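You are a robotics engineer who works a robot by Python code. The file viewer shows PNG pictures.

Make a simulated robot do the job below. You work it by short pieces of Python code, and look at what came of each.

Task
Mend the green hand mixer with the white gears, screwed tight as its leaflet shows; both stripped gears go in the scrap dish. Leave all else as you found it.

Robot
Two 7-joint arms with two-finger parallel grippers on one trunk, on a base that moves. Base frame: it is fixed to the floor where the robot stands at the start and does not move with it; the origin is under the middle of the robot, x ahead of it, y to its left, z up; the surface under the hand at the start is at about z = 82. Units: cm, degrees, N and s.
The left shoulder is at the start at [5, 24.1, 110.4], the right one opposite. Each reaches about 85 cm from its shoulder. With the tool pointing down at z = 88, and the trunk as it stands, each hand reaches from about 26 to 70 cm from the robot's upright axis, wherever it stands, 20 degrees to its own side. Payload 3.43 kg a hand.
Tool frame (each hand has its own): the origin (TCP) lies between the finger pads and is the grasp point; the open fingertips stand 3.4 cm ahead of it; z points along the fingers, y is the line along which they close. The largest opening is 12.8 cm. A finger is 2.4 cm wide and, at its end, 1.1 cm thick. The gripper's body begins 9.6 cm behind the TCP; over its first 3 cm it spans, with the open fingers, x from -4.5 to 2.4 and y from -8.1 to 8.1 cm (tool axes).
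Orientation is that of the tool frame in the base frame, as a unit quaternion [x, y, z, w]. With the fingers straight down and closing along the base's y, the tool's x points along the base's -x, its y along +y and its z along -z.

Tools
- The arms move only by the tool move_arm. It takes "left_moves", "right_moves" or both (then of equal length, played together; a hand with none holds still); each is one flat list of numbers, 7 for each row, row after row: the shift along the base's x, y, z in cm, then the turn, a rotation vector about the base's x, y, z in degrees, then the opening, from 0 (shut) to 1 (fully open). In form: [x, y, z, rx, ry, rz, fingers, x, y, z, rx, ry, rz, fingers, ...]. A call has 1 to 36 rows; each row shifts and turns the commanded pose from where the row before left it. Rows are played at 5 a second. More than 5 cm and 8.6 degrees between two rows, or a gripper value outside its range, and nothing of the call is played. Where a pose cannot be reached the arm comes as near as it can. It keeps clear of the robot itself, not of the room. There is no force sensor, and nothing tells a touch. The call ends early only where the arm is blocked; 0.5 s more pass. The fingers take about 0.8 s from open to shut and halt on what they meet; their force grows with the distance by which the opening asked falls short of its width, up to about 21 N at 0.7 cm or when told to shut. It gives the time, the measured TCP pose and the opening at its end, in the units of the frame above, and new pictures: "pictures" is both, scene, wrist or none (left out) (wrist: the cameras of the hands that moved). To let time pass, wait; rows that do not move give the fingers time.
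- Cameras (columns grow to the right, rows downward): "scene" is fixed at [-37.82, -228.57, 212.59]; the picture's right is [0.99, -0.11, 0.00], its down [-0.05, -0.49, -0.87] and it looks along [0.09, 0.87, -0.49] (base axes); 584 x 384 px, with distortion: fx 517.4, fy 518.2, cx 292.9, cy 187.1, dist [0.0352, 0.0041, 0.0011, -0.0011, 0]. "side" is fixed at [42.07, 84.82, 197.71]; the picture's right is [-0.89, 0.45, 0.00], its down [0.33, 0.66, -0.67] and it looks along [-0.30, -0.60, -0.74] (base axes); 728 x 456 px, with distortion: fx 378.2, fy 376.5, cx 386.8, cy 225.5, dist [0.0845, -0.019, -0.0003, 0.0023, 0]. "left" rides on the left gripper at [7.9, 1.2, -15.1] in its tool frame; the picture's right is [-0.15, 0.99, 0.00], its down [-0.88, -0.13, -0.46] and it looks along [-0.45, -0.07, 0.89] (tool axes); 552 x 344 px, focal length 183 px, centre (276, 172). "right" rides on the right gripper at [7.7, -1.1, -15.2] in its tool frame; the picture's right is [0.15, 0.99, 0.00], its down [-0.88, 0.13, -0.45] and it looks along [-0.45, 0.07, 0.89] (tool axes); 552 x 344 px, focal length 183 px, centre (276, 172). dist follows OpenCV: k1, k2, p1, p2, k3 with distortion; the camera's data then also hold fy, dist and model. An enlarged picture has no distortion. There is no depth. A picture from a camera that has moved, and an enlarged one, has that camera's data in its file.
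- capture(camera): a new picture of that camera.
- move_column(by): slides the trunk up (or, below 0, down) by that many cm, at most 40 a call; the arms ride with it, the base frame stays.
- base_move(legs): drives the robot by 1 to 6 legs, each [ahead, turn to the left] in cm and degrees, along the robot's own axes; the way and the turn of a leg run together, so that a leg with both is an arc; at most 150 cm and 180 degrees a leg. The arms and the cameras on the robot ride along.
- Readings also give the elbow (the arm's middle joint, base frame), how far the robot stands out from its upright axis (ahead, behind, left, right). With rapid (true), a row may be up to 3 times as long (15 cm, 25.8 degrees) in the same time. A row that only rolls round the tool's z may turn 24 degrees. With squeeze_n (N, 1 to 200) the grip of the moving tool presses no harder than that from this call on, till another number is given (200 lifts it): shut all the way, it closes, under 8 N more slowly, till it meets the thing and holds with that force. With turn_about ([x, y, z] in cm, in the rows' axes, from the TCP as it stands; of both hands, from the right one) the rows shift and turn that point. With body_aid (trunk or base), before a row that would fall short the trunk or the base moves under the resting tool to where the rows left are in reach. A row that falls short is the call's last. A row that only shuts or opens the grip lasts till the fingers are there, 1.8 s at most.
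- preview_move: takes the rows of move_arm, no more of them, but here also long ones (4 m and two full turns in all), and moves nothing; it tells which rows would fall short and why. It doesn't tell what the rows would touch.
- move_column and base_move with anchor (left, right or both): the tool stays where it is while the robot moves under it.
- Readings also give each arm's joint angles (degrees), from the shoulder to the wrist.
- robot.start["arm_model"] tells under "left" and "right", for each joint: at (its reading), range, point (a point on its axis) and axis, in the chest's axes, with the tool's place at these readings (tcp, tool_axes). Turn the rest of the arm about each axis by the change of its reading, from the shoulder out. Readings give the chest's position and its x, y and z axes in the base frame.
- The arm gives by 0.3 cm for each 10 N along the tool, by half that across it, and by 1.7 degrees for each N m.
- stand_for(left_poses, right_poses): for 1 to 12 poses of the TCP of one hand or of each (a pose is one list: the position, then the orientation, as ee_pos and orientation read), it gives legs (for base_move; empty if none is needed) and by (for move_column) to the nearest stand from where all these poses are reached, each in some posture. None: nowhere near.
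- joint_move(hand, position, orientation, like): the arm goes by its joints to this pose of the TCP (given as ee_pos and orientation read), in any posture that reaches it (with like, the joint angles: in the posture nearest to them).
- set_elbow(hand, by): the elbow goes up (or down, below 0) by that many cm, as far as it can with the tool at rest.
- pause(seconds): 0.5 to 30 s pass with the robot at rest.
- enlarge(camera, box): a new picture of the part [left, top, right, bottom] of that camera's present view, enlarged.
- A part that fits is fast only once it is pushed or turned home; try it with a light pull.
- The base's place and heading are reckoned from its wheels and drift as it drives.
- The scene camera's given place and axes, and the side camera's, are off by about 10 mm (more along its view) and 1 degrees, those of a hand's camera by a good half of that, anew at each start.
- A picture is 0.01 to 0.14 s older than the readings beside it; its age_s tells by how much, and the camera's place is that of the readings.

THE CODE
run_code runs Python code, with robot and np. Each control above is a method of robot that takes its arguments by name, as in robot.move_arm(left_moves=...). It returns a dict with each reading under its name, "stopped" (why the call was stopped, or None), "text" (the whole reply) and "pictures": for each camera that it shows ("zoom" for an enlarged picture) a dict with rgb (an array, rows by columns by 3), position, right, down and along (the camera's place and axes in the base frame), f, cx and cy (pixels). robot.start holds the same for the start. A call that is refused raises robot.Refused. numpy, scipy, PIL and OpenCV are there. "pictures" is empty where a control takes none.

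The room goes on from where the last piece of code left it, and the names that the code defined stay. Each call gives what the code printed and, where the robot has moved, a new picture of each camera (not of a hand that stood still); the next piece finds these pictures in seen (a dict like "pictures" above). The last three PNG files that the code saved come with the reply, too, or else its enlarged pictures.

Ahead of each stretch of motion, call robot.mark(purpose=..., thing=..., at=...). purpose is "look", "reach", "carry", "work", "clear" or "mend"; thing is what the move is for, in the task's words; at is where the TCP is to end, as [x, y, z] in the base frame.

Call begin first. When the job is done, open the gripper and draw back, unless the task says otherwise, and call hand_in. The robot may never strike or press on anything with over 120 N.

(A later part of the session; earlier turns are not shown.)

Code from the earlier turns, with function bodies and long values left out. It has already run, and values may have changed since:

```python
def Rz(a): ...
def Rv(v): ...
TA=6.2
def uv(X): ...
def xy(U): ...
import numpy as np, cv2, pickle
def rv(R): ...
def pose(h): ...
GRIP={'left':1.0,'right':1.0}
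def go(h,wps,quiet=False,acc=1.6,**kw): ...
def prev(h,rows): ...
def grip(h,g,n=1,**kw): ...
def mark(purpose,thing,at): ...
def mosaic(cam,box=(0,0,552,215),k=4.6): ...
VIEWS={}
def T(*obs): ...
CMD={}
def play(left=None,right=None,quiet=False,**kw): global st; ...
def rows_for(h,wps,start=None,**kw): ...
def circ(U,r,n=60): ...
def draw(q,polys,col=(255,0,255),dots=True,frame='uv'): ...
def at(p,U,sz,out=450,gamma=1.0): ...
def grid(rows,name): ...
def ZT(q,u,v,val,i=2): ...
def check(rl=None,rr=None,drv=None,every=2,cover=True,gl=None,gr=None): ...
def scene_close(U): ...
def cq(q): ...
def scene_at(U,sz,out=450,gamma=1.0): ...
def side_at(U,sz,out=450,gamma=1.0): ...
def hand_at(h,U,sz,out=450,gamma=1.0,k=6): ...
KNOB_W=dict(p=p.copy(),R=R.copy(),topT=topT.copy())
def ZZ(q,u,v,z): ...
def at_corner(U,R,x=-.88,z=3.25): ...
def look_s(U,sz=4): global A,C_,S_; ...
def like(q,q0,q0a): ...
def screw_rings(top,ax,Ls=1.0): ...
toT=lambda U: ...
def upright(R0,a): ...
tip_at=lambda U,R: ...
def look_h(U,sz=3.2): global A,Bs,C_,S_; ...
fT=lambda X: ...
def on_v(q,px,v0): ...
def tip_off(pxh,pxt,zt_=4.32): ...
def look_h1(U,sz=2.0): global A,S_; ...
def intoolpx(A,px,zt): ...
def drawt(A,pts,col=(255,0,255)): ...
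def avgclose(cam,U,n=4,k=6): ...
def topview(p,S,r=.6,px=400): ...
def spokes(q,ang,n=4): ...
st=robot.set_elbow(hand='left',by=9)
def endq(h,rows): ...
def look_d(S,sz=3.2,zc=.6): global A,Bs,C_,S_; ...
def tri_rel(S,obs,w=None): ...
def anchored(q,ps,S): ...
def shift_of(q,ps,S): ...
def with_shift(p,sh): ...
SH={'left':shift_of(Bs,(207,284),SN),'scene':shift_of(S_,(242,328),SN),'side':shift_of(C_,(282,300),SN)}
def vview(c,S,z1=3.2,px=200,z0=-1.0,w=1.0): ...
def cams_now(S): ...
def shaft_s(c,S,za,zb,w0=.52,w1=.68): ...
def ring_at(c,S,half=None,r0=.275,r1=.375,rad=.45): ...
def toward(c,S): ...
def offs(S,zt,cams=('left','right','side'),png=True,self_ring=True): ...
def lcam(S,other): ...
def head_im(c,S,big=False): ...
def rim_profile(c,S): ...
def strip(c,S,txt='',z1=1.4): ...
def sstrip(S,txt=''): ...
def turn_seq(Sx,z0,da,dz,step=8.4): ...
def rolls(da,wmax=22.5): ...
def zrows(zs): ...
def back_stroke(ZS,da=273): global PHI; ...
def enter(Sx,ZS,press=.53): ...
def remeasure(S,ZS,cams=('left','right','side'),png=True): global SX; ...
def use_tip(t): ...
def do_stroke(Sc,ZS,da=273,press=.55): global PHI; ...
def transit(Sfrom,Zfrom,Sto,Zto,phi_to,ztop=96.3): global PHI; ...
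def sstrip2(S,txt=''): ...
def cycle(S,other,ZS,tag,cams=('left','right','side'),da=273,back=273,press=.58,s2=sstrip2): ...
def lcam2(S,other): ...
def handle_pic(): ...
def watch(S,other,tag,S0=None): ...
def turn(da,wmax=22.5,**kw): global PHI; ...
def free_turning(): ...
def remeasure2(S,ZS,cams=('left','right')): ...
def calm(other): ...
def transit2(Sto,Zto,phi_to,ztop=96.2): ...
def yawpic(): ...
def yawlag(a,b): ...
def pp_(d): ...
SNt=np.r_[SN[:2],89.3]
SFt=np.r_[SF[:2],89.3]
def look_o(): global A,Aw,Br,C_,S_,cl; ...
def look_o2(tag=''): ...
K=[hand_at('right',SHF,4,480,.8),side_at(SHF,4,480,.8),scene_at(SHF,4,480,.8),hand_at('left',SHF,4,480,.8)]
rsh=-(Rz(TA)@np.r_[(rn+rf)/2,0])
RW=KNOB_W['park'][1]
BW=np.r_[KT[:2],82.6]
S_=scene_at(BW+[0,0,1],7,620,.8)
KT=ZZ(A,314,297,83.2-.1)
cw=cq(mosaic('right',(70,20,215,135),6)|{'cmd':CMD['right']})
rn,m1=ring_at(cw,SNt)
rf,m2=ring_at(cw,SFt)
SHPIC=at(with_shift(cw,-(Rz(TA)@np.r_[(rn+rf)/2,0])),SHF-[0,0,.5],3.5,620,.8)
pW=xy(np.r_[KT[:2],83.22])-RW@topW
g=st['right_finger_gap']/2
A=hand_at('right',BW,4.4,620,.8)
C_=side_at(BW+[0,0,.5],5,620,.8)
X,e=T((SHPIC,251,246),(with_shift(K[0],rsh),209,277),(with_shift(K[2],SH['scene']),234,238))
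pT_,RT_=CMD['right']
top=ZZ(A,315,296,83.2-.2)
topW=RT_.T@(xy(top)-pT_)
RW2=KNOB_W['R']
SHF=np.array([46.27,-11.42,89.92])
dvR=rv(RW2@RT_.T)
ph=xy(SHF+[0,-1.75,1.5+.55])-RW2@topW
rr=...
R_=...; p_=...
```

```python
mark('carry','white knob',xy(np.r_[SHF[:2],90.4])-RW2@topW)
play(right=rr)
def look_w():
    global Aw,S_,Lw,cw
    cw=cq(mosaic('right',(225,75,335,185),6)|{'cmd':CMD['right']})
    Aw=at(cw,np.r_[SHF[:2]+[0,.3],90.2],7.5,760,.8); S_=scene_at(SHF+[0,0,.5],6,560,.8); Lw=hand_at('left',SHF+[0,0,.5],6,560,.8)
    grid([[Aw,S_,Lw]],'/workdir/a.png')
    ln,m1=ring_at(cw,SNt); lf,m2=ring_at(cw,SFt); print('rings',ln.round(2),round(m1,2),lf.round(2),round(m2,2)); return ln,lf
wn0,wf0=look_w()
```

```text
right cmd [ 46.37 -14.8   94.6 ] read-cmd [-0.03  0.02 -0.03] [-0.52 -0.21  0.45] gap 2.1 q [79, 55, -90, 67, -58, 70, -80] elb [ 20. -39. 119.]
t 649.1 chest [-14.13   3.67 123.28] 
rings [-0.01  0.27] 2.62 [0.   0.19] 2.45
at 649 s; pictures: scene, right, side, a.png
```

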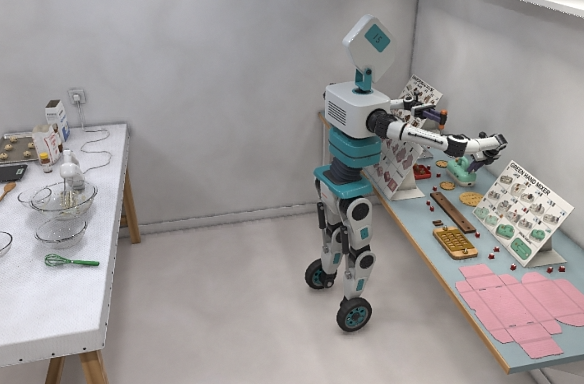

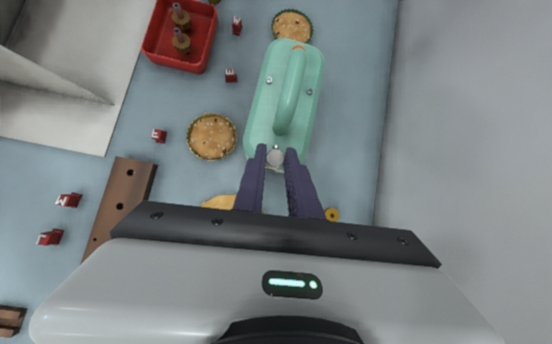

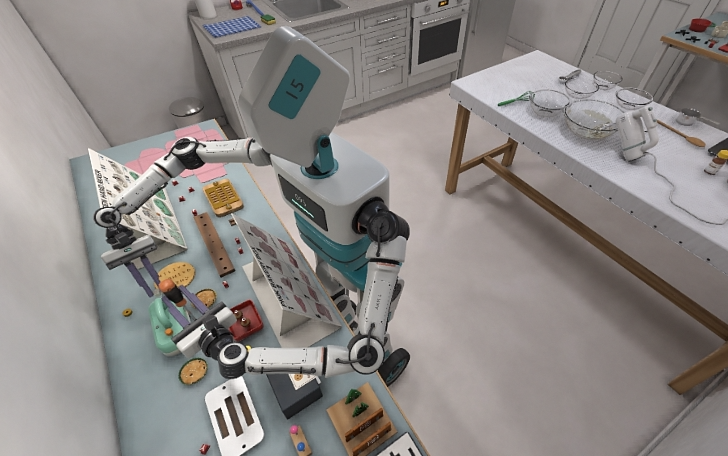

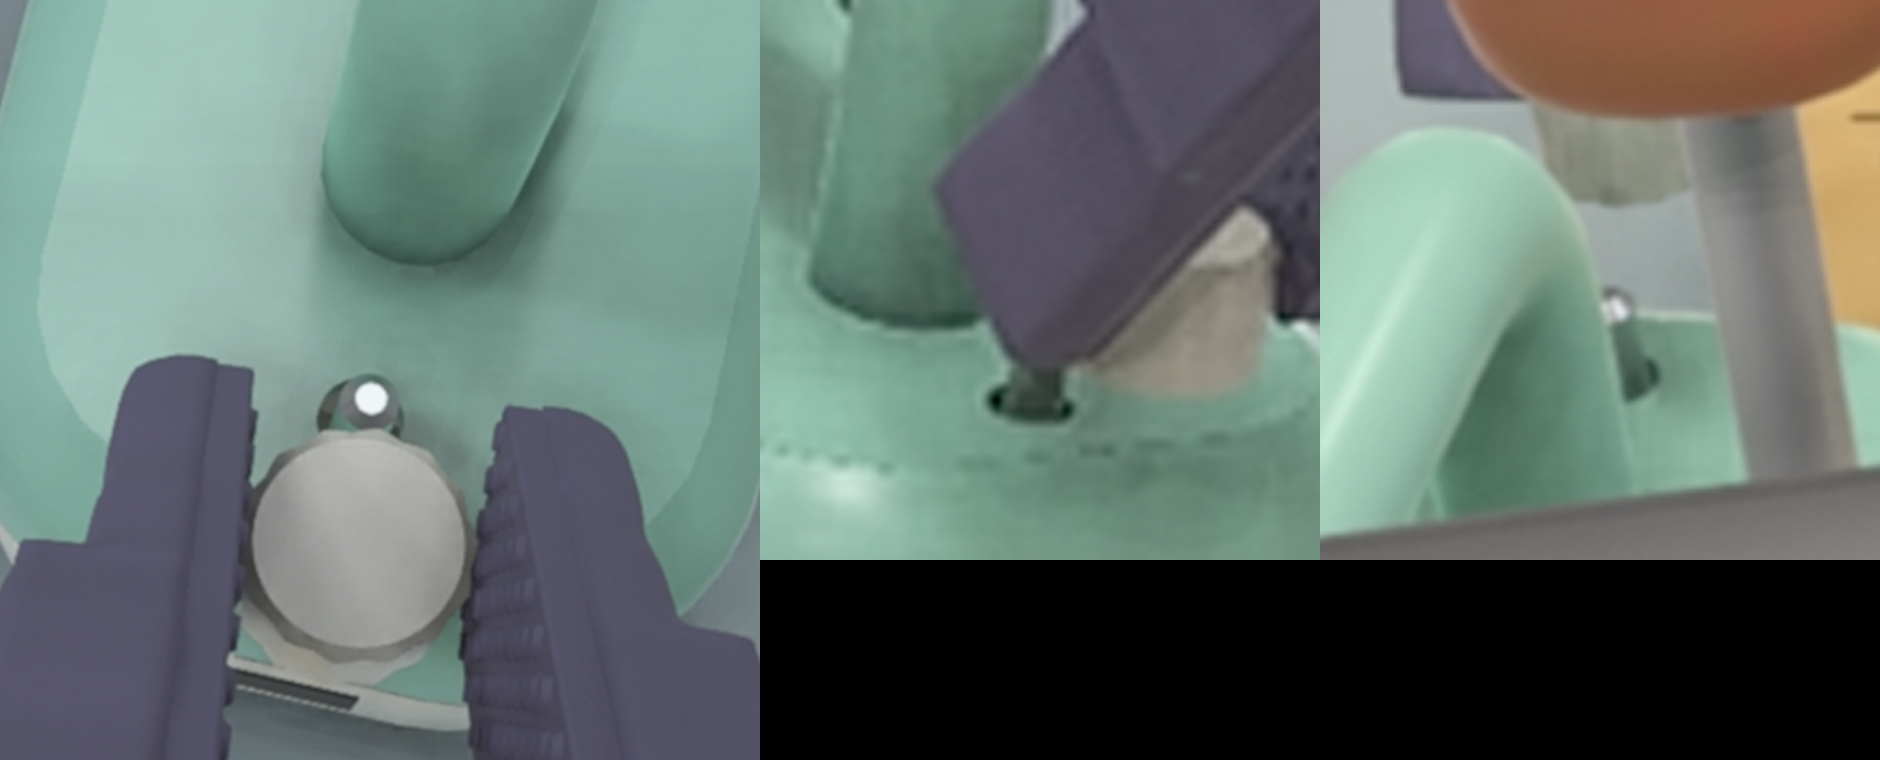

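```python
pT_,RT_=CMD['right']
tW=ZT(Aw,359,541,topW[2]); kn=uv(pT_+RT_@tW); sh0=ZZ(Aw,371,398,89.92); print(tW,kn,sh0,sh0-kn)
LEG0=topview(cw,np.r_[sh0[:2]+[0,2.1],88.85],1.4,100)['rgb'].astype(np.float32); LEGU=np.r_[sh0[:2]+[0,2.1],88.85]
d=np.r_[(sh0-kn)[:2],-.25]
go('right',[dict(p=pT_+Rz(TA)@d,v=.7)],quiet=True); play(right=[np.zeros(7)])
wn,wf=look_w()
pT_,RT_=CMD['right']; kn=uv(pT_+RT_@tW); shn=sh0[:2]+(wn-wn0+wf-wf0)/2; print('need',shn-kn[:2],'foot over tip',kn[2]-1.5-89.92)
Sshw=shift_of(K[2],(234,238),SHF); cs=with_shift(scene_close(SHF),Sshw); v=vview(cs,SHF,z1=2.4,px=150,z0=-1.6,w=1.7); v0=vview(with_shift(K[2],Sshw),SHF,z1=2.4,px=150,z0=-1.6,w=1.7); grid([[v0,v]],'/workdir/b.png')
```

```text
[-0.17  0.    3.09] [ 46.26 -13.15  91.98] [ 46.23 -11.24  89.92] [-0.03  1.92 -2.06]
right cmd [ 46.33 -12.88  94.35] read-cmd [0.19 0.12 0.05] [-0.37 -0.22  0.45] gap 2.1 q [79, 53, -90, 68, -58, 68, -77] elb [ 20. -38. 119.]
t 650.5 chest [-14.13   3.67 123.28] 
rings [-0.08  0.15] 2.71 [-0.07  0.08] 2.5
need [-0.07 -0.12] foot over tip 0.31133840269018265
at 651 s; pictures: scene, right, left, side, a.png, b.png
```

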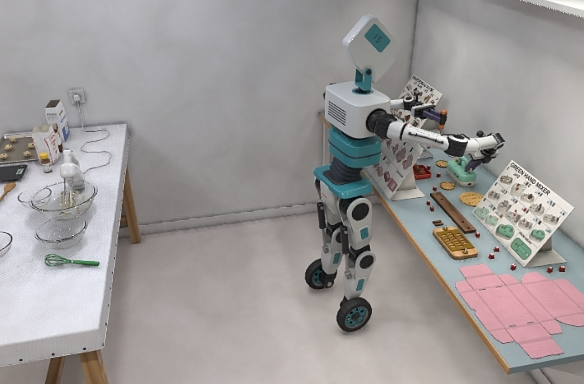

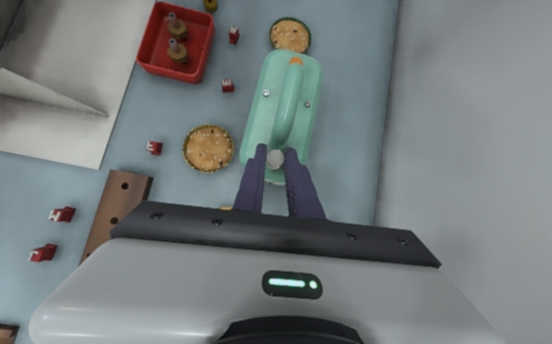

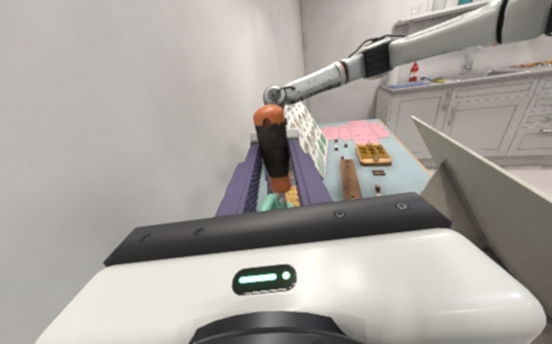

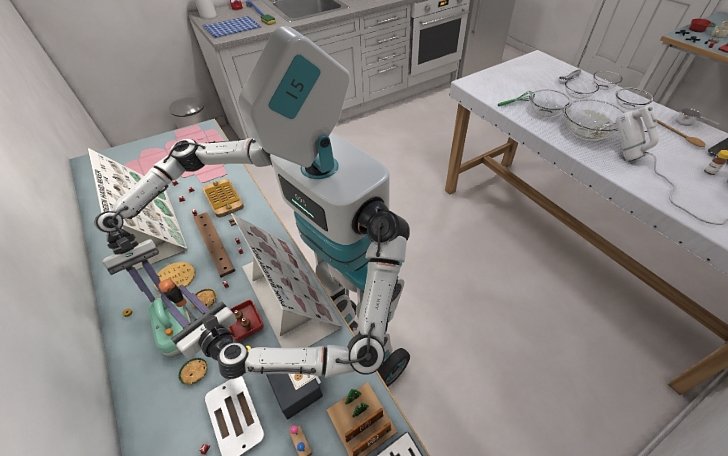

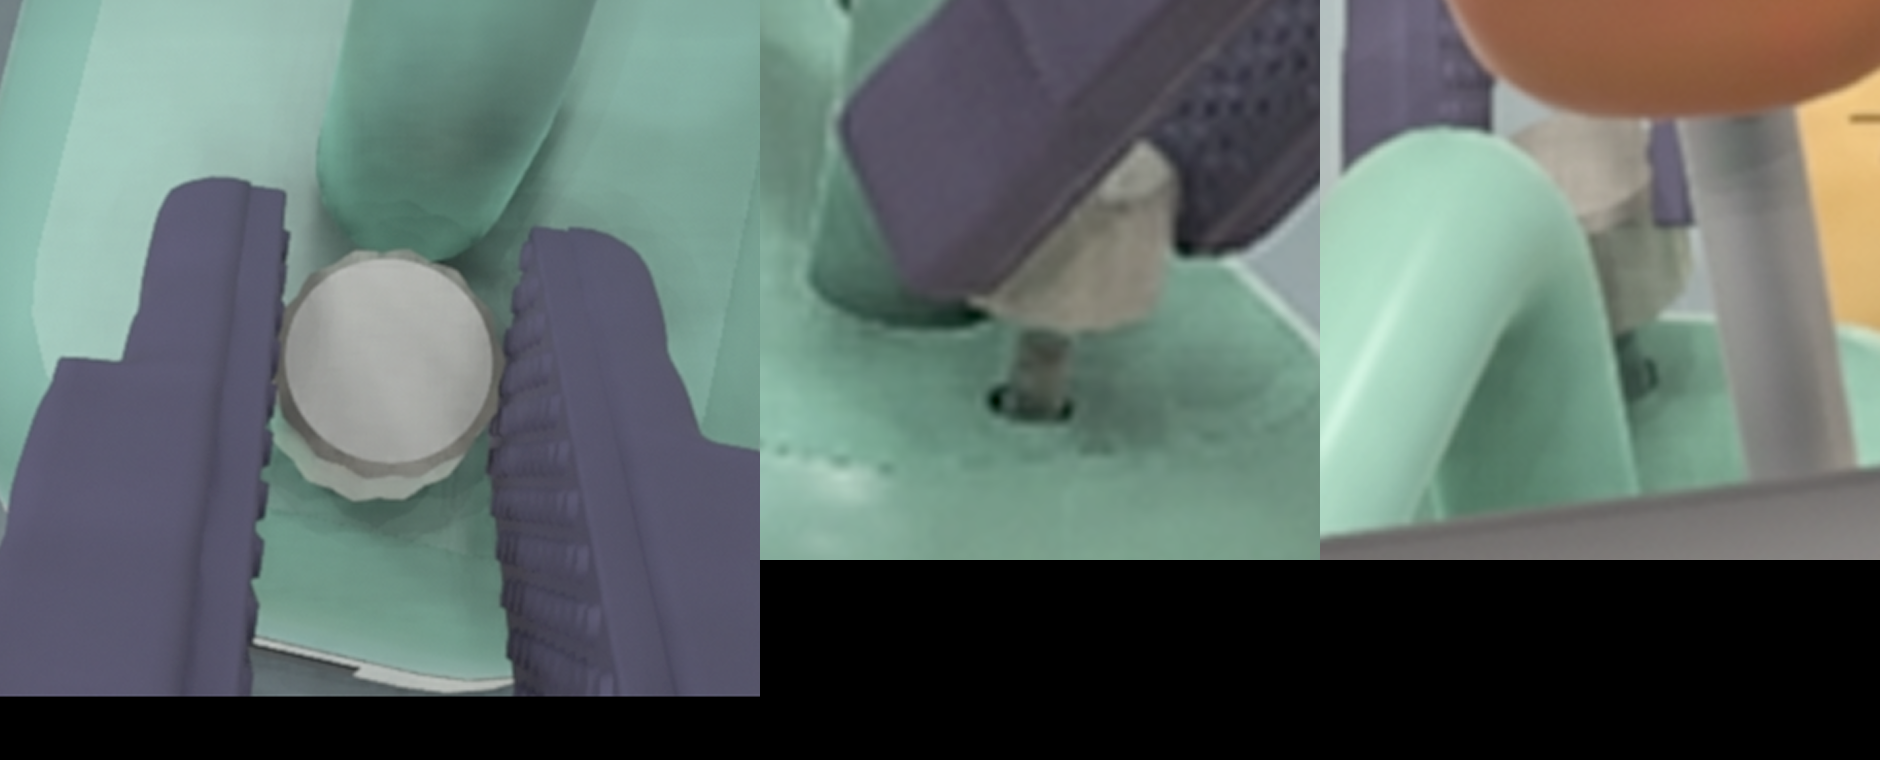

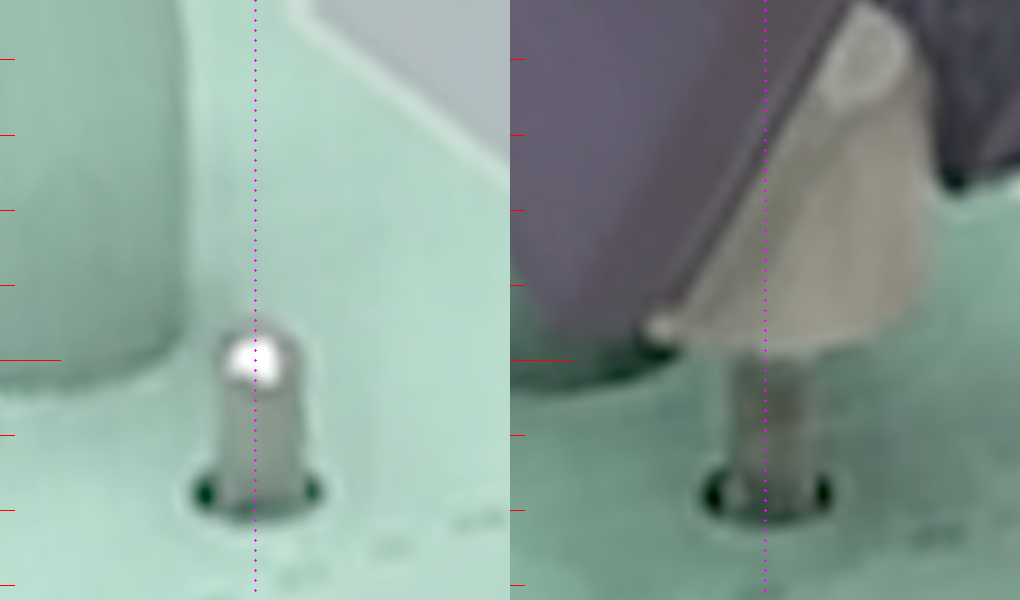

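```python
import inspect
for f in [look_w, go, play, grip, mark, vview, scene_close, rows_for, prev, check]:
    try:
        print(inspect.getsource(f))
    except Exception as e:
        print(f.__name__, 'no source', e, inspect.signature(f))
print(CMD['right'][0], uv(CMD['right'][0]), GRIP)
wn,wf=look_w()
shn=sh0[:2]+(wn-wn0+wf-wf0)/2
kn=uv(CMD['right'][0]+CMD['right'][1]@tW)
print(wn,wf,wn0,wf0,sh0,shn,kn)
```

```text
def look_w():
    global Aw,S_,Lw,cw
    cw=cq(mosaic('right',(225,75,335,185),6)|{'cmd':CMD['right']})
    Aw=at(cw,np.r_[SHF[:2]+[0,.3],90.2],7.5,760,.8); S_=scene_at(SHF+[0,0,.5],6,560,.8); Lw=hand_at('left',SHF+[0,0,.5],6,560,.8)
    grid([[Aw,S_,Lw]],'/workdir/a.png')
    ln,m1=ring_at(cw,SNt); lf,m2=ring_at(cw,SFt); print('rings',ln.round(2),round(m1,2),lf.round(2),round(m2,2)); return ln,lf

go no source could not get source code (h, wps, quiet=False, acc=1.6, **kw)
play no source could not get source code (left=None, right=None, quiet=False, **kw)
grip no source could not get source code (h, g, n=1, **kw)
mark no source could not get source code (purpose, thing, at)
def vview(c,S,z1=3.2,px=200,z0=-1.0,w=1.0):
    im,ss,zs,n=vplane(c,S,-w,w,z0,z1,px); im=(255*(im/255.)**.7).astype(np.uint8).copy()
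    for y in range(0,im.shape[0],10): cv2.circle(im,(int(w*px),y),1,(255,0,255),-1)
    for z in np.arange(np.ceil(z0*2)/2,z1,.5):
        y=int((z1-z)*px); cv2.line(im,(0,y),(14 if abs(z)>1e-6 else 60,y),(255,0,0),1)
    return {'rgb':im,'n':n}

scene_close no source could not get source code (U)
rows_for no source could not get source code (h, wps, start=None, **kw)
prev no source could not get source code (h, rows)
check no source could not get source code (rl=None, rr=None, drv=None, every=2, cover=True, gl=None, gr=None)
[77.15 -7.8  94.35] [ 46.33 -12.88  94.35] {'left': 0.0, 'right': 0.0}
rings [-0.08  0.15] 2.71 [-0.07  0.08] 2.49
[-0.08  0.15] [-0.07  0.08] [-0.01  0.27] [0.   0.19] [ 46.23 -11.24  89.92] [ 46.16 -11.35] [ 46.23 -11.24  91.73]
at 651 s; pictures: a.png
```

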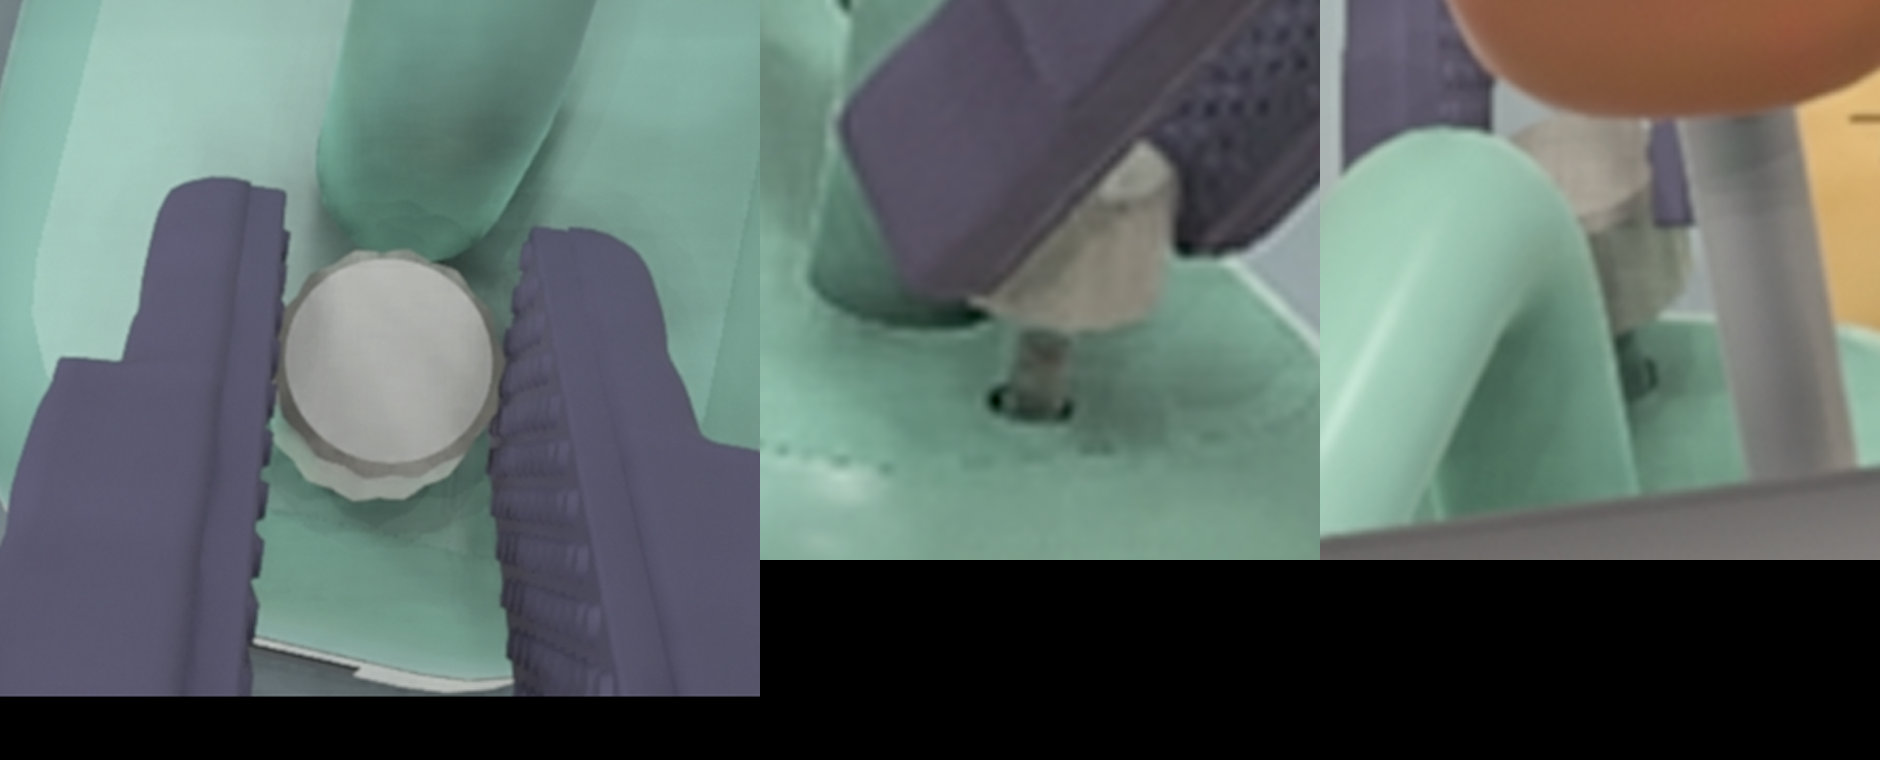

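```python
def rel_rows(steps,g):
    rows=[]
    for s in steps:
        d=Rz(TA)@np.array(s,float)
        rows.append(list(d)+[0,0,0,g])
    return np.array(rows)
import glob
txt=''.join(open(f).read() for f in sorted(glob.glob('/workdir/lib*.py')))
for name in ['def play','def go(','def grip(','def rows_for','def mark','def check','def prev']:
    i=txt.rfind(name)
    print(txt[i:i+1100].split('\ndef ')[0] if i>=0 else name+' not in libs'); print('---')
```

```text
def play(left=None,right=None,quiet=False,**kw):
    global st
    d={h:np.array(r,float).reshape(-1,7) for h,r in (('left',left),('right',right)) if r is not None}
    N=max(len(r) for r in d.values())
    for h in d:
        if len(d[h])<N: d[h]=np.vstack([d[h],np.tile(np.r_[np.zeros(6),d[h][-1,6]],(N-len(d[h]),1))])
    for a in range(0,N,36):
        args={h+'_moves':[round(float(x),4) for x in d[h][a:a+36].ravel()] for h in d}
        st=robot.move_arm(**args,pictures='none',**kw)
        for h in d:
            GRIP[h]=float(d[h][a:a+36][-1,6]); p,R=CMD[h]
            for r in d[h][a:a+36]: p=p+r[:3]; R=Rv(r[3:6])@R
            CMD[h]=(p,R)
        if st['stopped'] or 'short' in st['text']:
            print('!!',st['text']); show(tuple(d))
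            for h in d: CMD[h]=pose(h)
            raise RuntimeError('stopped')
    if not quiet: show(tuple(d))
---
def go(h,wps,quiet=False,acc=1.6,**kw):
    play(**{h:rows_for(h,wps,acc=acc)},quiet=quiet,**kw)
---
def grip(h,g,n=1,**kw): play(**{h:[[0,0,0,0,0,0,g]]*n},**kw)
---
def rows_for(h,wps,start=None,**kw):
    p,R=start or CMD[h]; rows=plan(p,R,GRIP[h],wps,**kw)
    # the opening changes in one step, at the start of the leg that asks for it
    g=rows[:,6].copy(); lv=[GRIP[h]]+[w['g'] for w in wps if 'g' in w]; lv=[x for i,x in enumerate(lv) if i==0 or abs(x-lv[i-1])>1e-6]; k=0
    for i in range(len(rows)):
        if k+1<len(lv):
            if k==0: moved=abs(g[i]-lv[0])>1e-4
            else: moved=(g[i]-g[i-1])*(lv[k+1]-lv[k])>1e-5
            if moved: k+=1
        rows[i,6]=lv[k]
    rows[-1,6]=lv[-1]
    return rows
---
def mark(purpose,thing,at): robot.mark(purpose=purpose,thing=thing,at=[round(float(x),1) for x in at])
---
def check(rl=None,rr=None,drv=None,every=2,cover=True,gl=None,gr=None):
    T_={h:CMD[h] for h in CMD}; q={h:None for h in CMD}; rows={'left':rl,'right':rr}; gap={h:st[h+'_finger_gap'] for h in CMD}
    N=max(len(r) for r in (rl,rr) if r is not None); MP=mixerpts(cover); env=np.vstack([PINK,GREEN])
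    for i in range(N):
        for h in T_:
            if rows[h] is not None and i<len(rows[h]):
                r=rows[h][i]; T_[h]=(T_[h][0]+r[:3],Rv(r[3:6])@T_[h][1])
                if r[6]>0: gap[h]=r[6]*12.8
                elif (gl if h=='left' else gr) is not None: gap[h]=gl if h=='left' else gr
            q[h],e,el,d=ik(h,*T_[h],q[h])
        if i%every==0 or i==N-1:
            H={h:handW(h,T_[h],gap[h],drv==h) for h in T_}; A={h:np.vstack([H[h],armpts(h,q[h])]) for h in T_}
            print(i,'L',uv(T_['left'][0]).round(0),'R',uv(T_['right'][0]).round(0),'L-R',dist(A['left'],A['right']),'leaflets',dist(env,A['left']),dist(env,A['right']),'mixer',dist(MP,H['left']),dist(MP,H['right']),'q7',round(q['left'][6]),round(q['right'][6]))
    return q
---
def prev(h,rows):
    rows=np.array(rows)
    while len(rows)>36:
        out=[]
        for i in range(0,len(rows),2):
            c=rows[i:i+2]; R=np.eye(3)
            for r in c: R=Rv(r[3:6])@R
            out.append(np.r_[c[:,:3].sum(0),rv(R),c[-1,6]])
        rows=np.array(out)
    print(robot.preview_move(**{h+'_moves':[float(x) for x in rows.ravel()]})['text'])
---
at 651 s; pictures: none, as the robot has not moved
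```

```python
p0,R0=CMD['right']
mark('work','white knob (push it onto the switch shaft)',p0+Rz(TA)@np.array([-0.07,-0.11,-2.0]))
play(right=rel_rows([(-0.07,-0.11,-0.05),(0,0,-0.2),(0,0,-0.25),(0,0,-0.25),(0,0,-0.15)],0.0))
print('read-cmd',(uv(pose('right')[0])-uv(CMD['right'][0])).round(2), rv(pose('right')[1]@CMD['right'][1].T).round(2))
wn,wf=look_w()
```

```text
right cmd [ 46.26 -12.99  93.45] read-cmd [0.19 0.1  0.1 ] [-0.37 -0.22  0.45] gap 2.1 q [78, 53, -90, 67, -58, 68, -78] elb [ 20. -38. 119.]
t 651.9 chest [-14.13   3.67 123.28] 
read-cmd [0.19 0.1  0.1 ] [-0.34 -0.25  0.45]
rings [-0.03  0.14] 2.74 [-0.04  0.08] 2.46
at 652 s; pictures: scene, right, left, side, a.png
```

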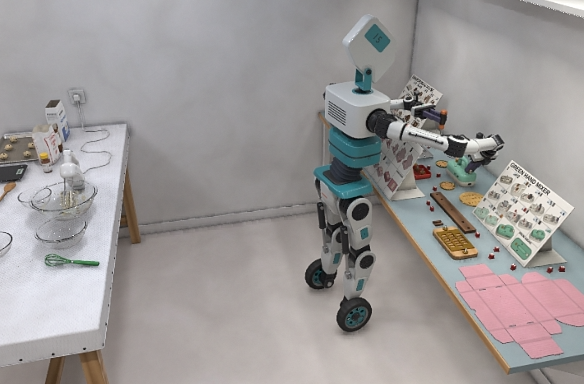

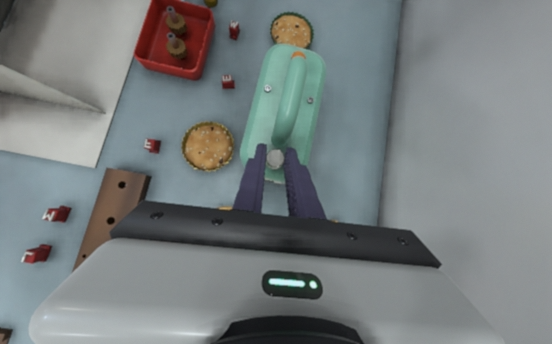

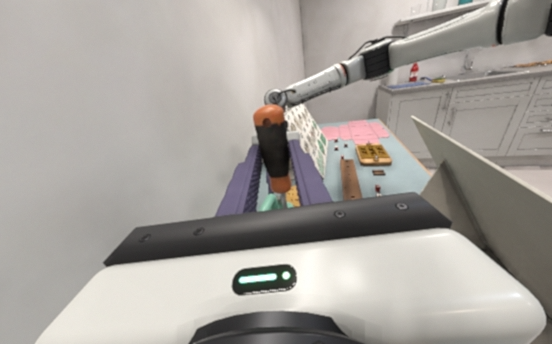

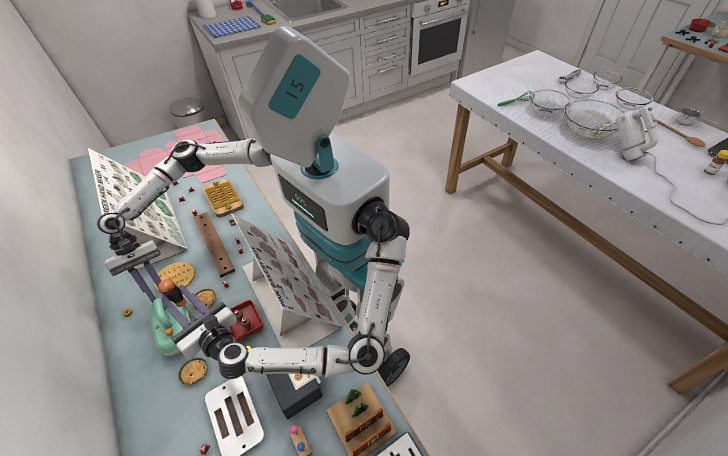

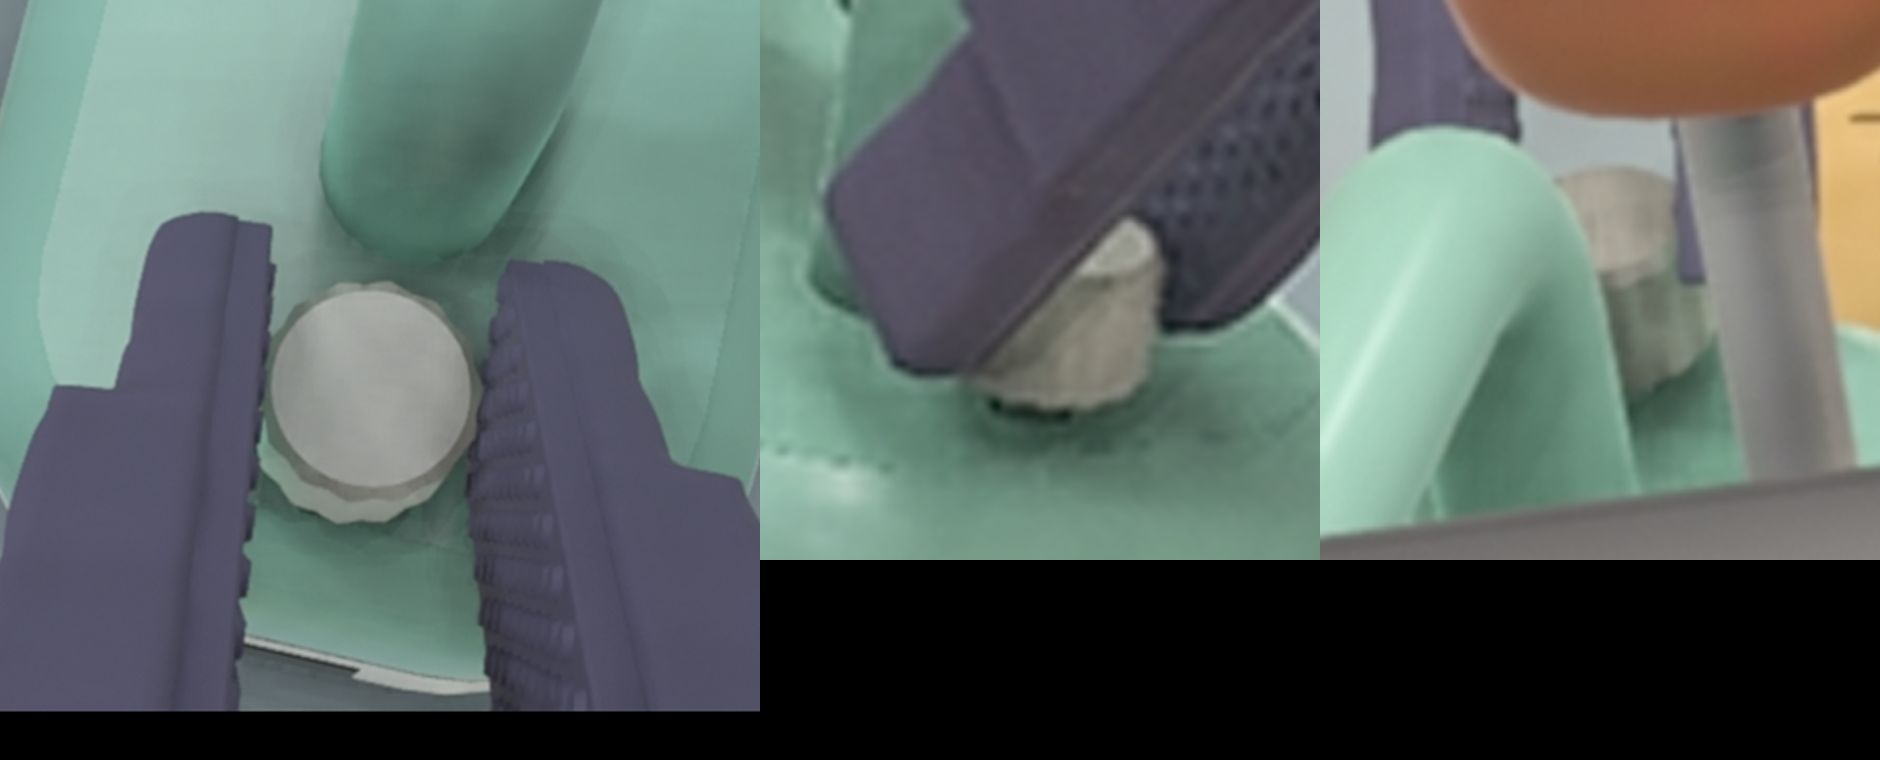

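```python
def rc(h='right'):
    return (uv(pose(h)[0])-uv(CMD[h][0])).round(2), (Rz(-TA)@rv(pose(h)[1]@CMD[h][1].T)).round(2)
play(right=rel_rows([(0,0,-0.2),(0,0,-0.25),(0,0,-0.2),(0,0,-0.15)],0.0))
print('read-cmd',rc(), 'read top', uv(pose('right')[0]+pose('right')[1]@tW).round(2))
wn,wf=look_w()
```

```text
right cmd [ 46.26 -12.99  92.65] read-cmd [0.1  0.07 0.29] [-0.27 -0.27  0.35] gap 2.1 q [77, 53, -90, 67, -58, 67, -79] elb [ 20. -38. 118.]
t 652.9 chest [-14.16   3.67 123.29] 
read-cmd (array([0.1 , 0.07, 0.29]), array([-0.27, -0.27,  0.35])) read top [ 46.26 -11.29  90.31]
rings [-0.02 -0.04] 2.68 [-0.1  -0.11] 2.42
at 653 s; pictures: scene, right, left, side, a.png
```

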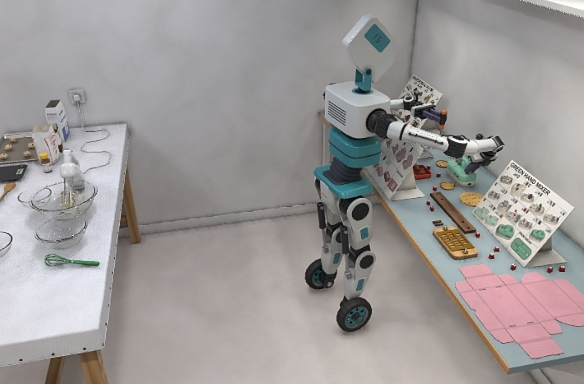

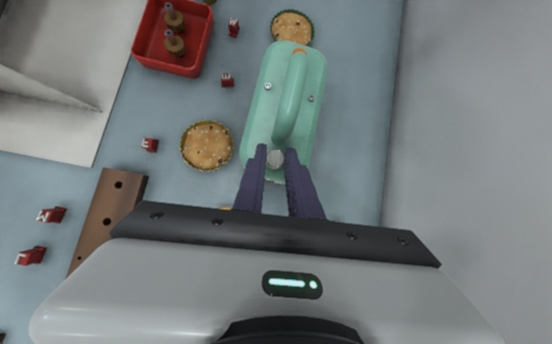

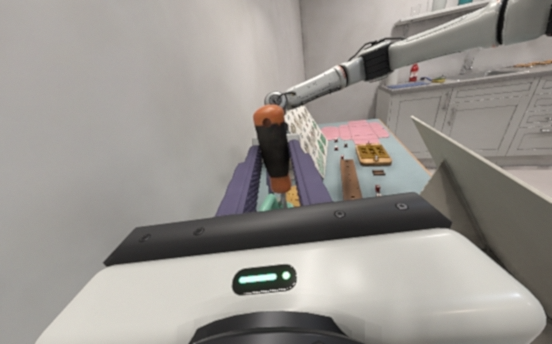

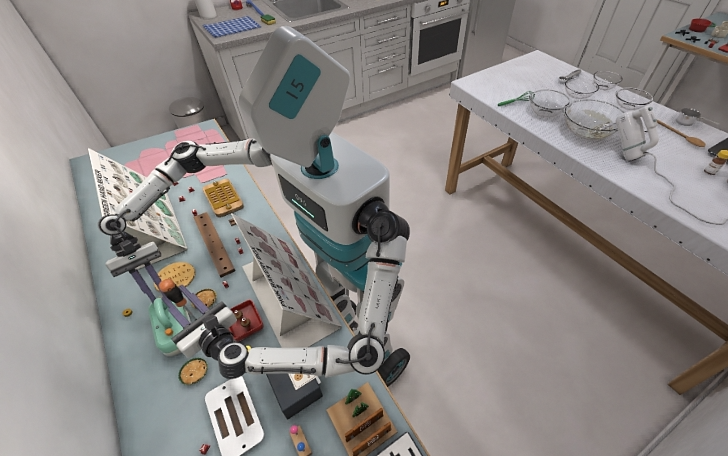

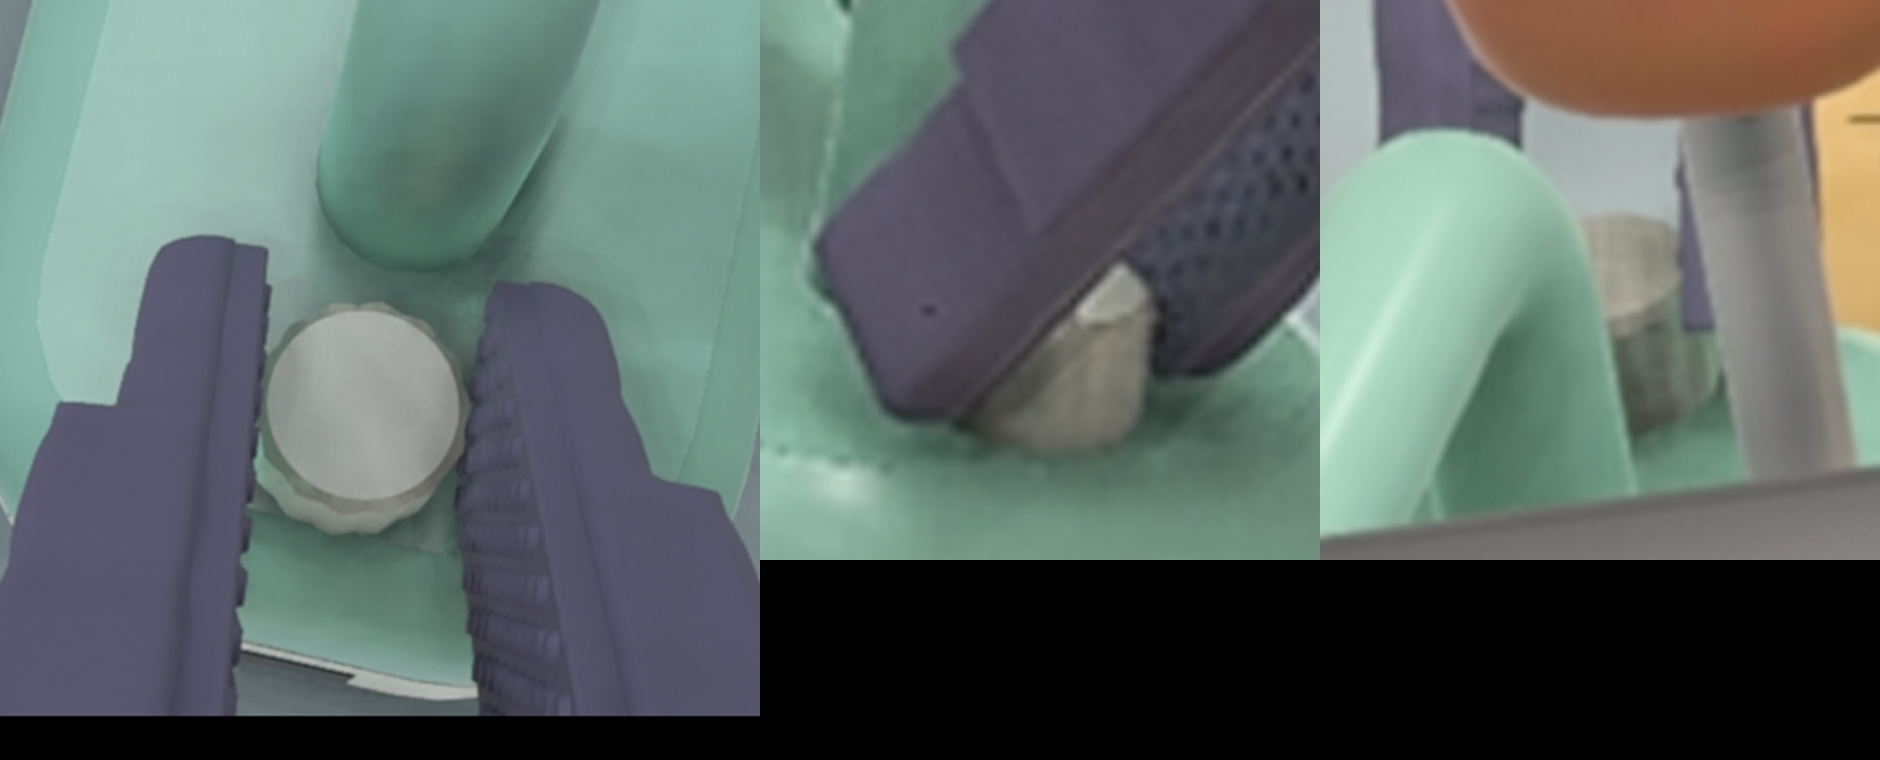

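```python
play(right=rel_rows([(0,0.03,-0.2),(0,0.03,-0.2),(0,0.02,-0.15),(0,0,0)],0.0))
print('read-cmd',rc(), 'read top', uv(pose('right')[0]+pose('right')[1]@tW).round(2))
wn,wf=look_w()
```

```text
right cmd [ 46.26 -12.91  92.1 ] read-cmd [0.11 0.02 1.  ] [ 0.24 -0.49  0.46] gap 2.11 q [77, 53, -89, 66, -58, 67, -80] elb [ 20. -38. 119.]
t 653.8 chest [-14.37   3.75 123.23] 
read-cmd (array([0.11, 0.02, 1.  ]), array([ 0.24, -0.49,  0.46])) read top [ 46.28 -11.23  90.49]
rings [-0.24  0.05] 0.41 [-0.02 -0.05] 0.43
at 654 s; pictures: scene, left, side, a.png
```

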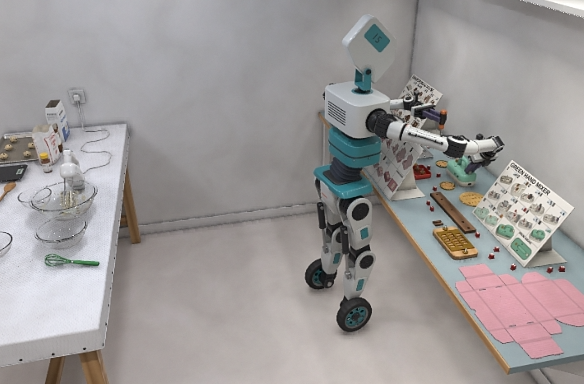

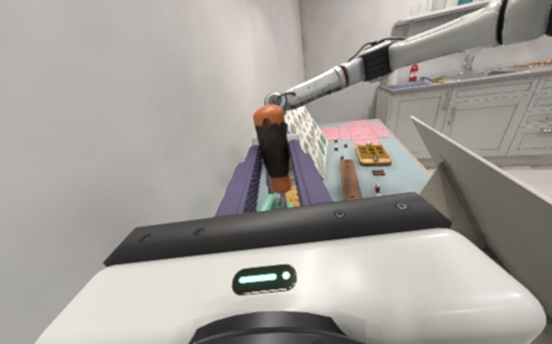

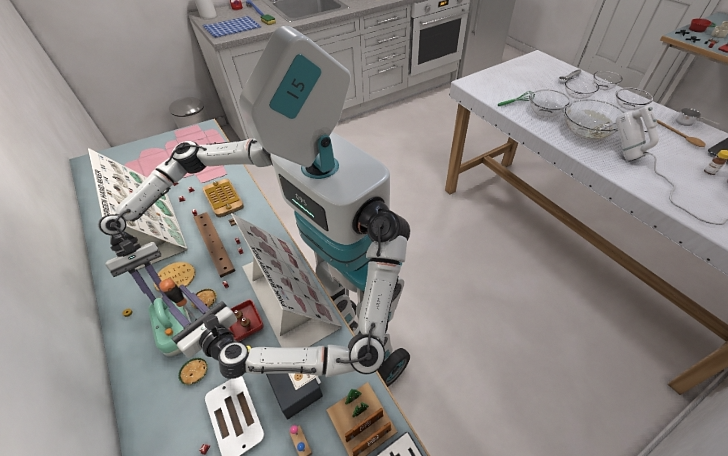

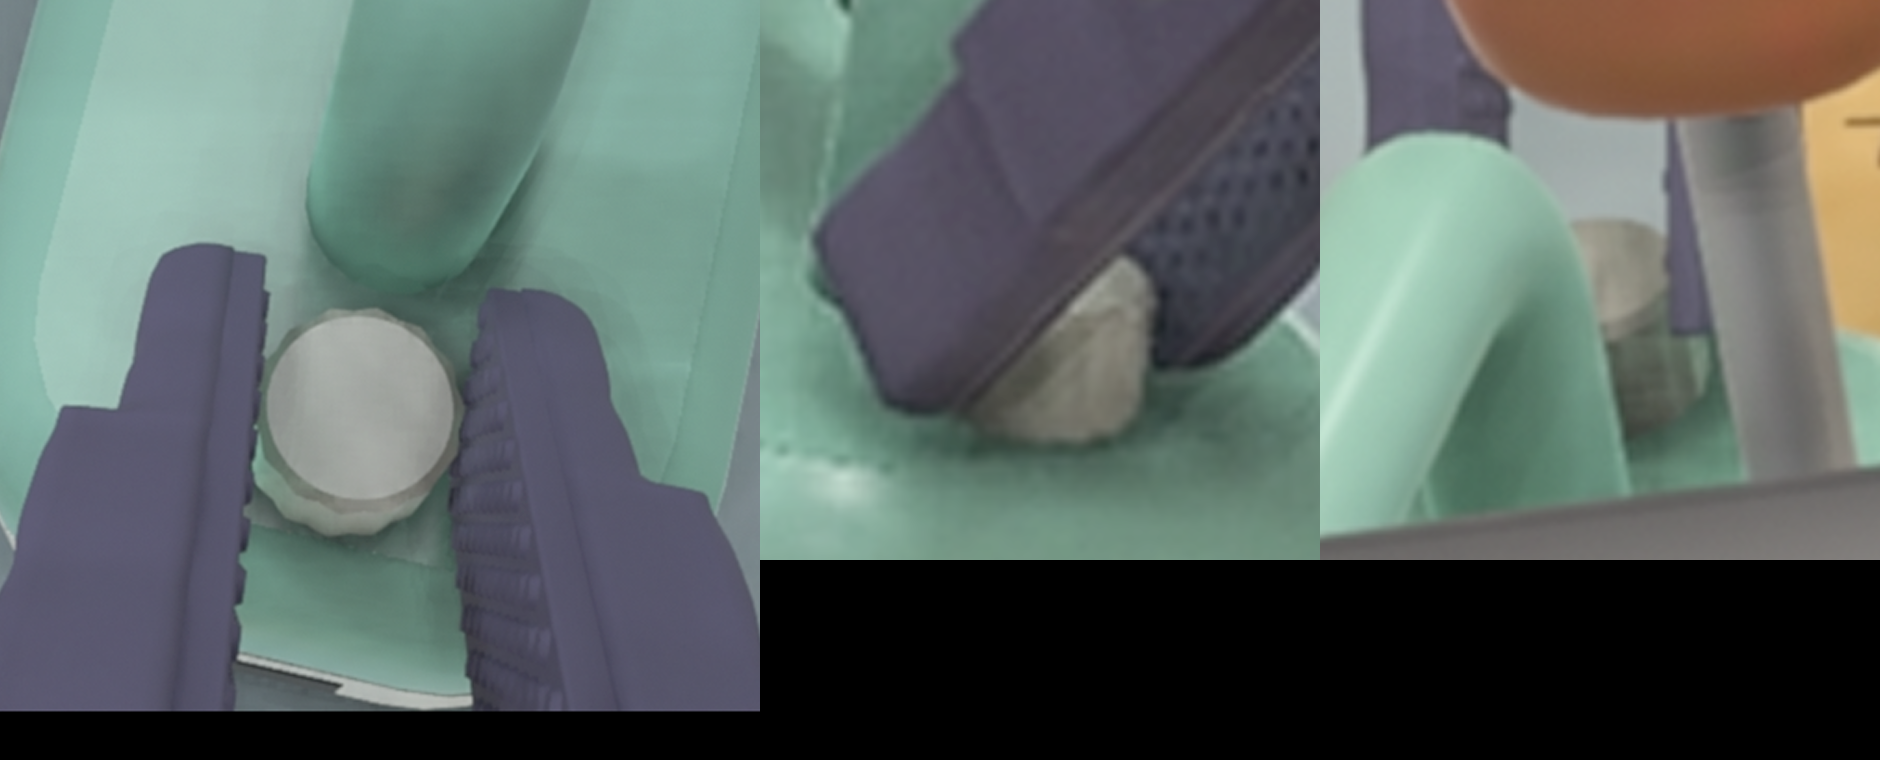

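```python
print(list(VIEWS.keys()))
for name in ['def scene_at','def scene_close','def with_shift','def vplane','def ring_at','def tri_rel','def at(','def hand_at','def side_at']:
    i=txt.rfind(name)
    print(txt[i:i+900].split('\ndef ')[0] if i>=0 else name+' not in libs'); print('---')
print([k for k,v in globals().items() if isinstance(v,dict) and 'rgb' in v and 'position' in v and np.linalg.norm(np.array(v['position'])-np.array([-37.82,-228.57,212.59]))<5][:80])
```

```text
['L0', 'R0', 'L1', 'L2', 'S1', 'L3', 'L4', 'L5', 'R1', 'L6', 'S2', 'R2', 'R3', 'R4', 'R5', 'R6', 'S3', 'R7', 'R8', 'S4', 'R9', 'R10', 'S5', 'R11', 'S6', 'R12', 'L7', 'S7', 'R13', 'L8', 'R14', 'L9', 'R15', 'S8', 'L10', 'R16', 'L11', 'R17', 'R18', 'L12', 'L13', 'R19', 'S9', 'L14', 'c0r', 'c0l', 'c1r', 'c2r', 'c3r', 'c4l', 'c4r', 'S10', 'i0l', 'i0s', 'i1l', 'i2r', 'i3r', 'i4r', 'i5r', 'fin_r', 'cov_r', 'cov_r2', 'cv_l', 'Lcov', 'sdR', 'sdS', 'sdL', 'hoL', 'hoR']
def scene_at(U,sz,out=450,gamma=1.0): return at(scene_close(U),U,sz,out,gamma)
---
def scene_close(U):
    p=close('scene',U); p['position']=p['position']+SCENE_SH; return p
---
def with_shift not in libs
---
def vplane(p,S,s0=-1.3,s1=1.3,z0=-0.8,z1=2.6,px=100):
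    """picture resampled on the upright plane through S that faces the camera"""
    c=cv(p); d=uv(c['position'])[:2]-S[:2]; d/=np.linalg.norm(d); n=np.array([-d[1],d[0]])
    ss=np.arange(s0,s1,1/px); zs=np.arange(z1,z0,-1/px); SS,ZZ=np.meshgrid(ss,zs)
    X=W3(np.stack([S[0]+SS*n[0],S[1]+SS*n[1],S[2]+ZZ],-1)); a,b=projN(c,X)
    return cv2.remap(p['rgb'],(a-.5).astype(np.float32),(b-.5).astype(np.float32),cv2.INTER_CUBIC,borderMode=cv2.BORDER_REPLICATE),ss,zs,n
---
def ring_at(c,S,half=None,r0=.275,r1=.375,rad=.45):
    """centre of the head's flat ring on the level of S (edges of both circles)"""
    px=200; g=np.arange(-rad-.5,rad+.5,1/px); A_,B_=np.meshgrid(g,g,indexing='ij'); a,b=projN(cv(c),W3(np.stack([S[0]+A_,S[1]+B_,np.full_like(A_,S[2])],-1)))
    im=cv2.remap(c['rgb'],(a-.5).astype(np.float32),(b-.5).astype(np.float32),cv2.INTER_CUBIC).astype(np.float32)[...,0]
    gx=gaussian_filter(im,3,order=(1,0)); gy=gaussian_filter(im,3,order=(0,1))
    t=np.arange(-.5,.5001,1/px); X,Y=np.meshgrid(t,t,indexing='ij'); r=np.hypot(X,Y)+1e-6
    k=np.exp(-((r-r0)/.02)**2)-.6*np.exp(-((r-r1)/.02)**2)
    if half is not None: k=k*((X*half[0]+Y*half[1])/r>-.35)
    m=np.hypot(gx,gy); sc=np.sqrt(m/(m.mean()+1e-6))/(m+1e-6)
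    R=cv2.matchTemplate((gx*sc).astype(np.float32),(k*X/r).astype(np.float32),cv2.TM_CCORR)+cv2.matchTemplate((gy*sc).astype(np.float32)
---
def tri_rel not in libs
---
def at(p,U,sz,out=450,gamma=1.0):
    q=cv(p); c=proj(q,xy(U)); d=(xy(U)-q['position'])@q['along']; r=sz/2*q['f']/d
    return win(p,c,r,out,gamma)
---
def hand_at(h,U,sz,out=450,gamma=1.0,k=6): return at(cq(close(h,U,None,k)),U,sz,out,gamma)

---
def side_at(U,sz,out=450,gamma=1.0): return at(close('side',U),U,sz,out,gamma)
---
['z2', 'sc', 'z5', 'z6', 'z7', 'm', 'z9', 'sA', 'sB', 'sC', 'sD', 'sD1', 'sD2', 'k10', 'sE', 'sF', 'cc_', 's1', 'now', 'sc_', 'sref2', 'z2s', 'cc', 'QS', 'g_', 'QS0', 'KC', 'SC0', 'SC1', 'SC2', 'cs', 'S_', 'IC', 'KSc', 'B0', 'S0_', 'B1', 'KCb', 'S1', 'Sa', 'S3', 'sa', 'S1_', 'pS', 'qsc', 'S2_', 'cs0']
at 654 s; pictures: none, as the robot has not moved
```

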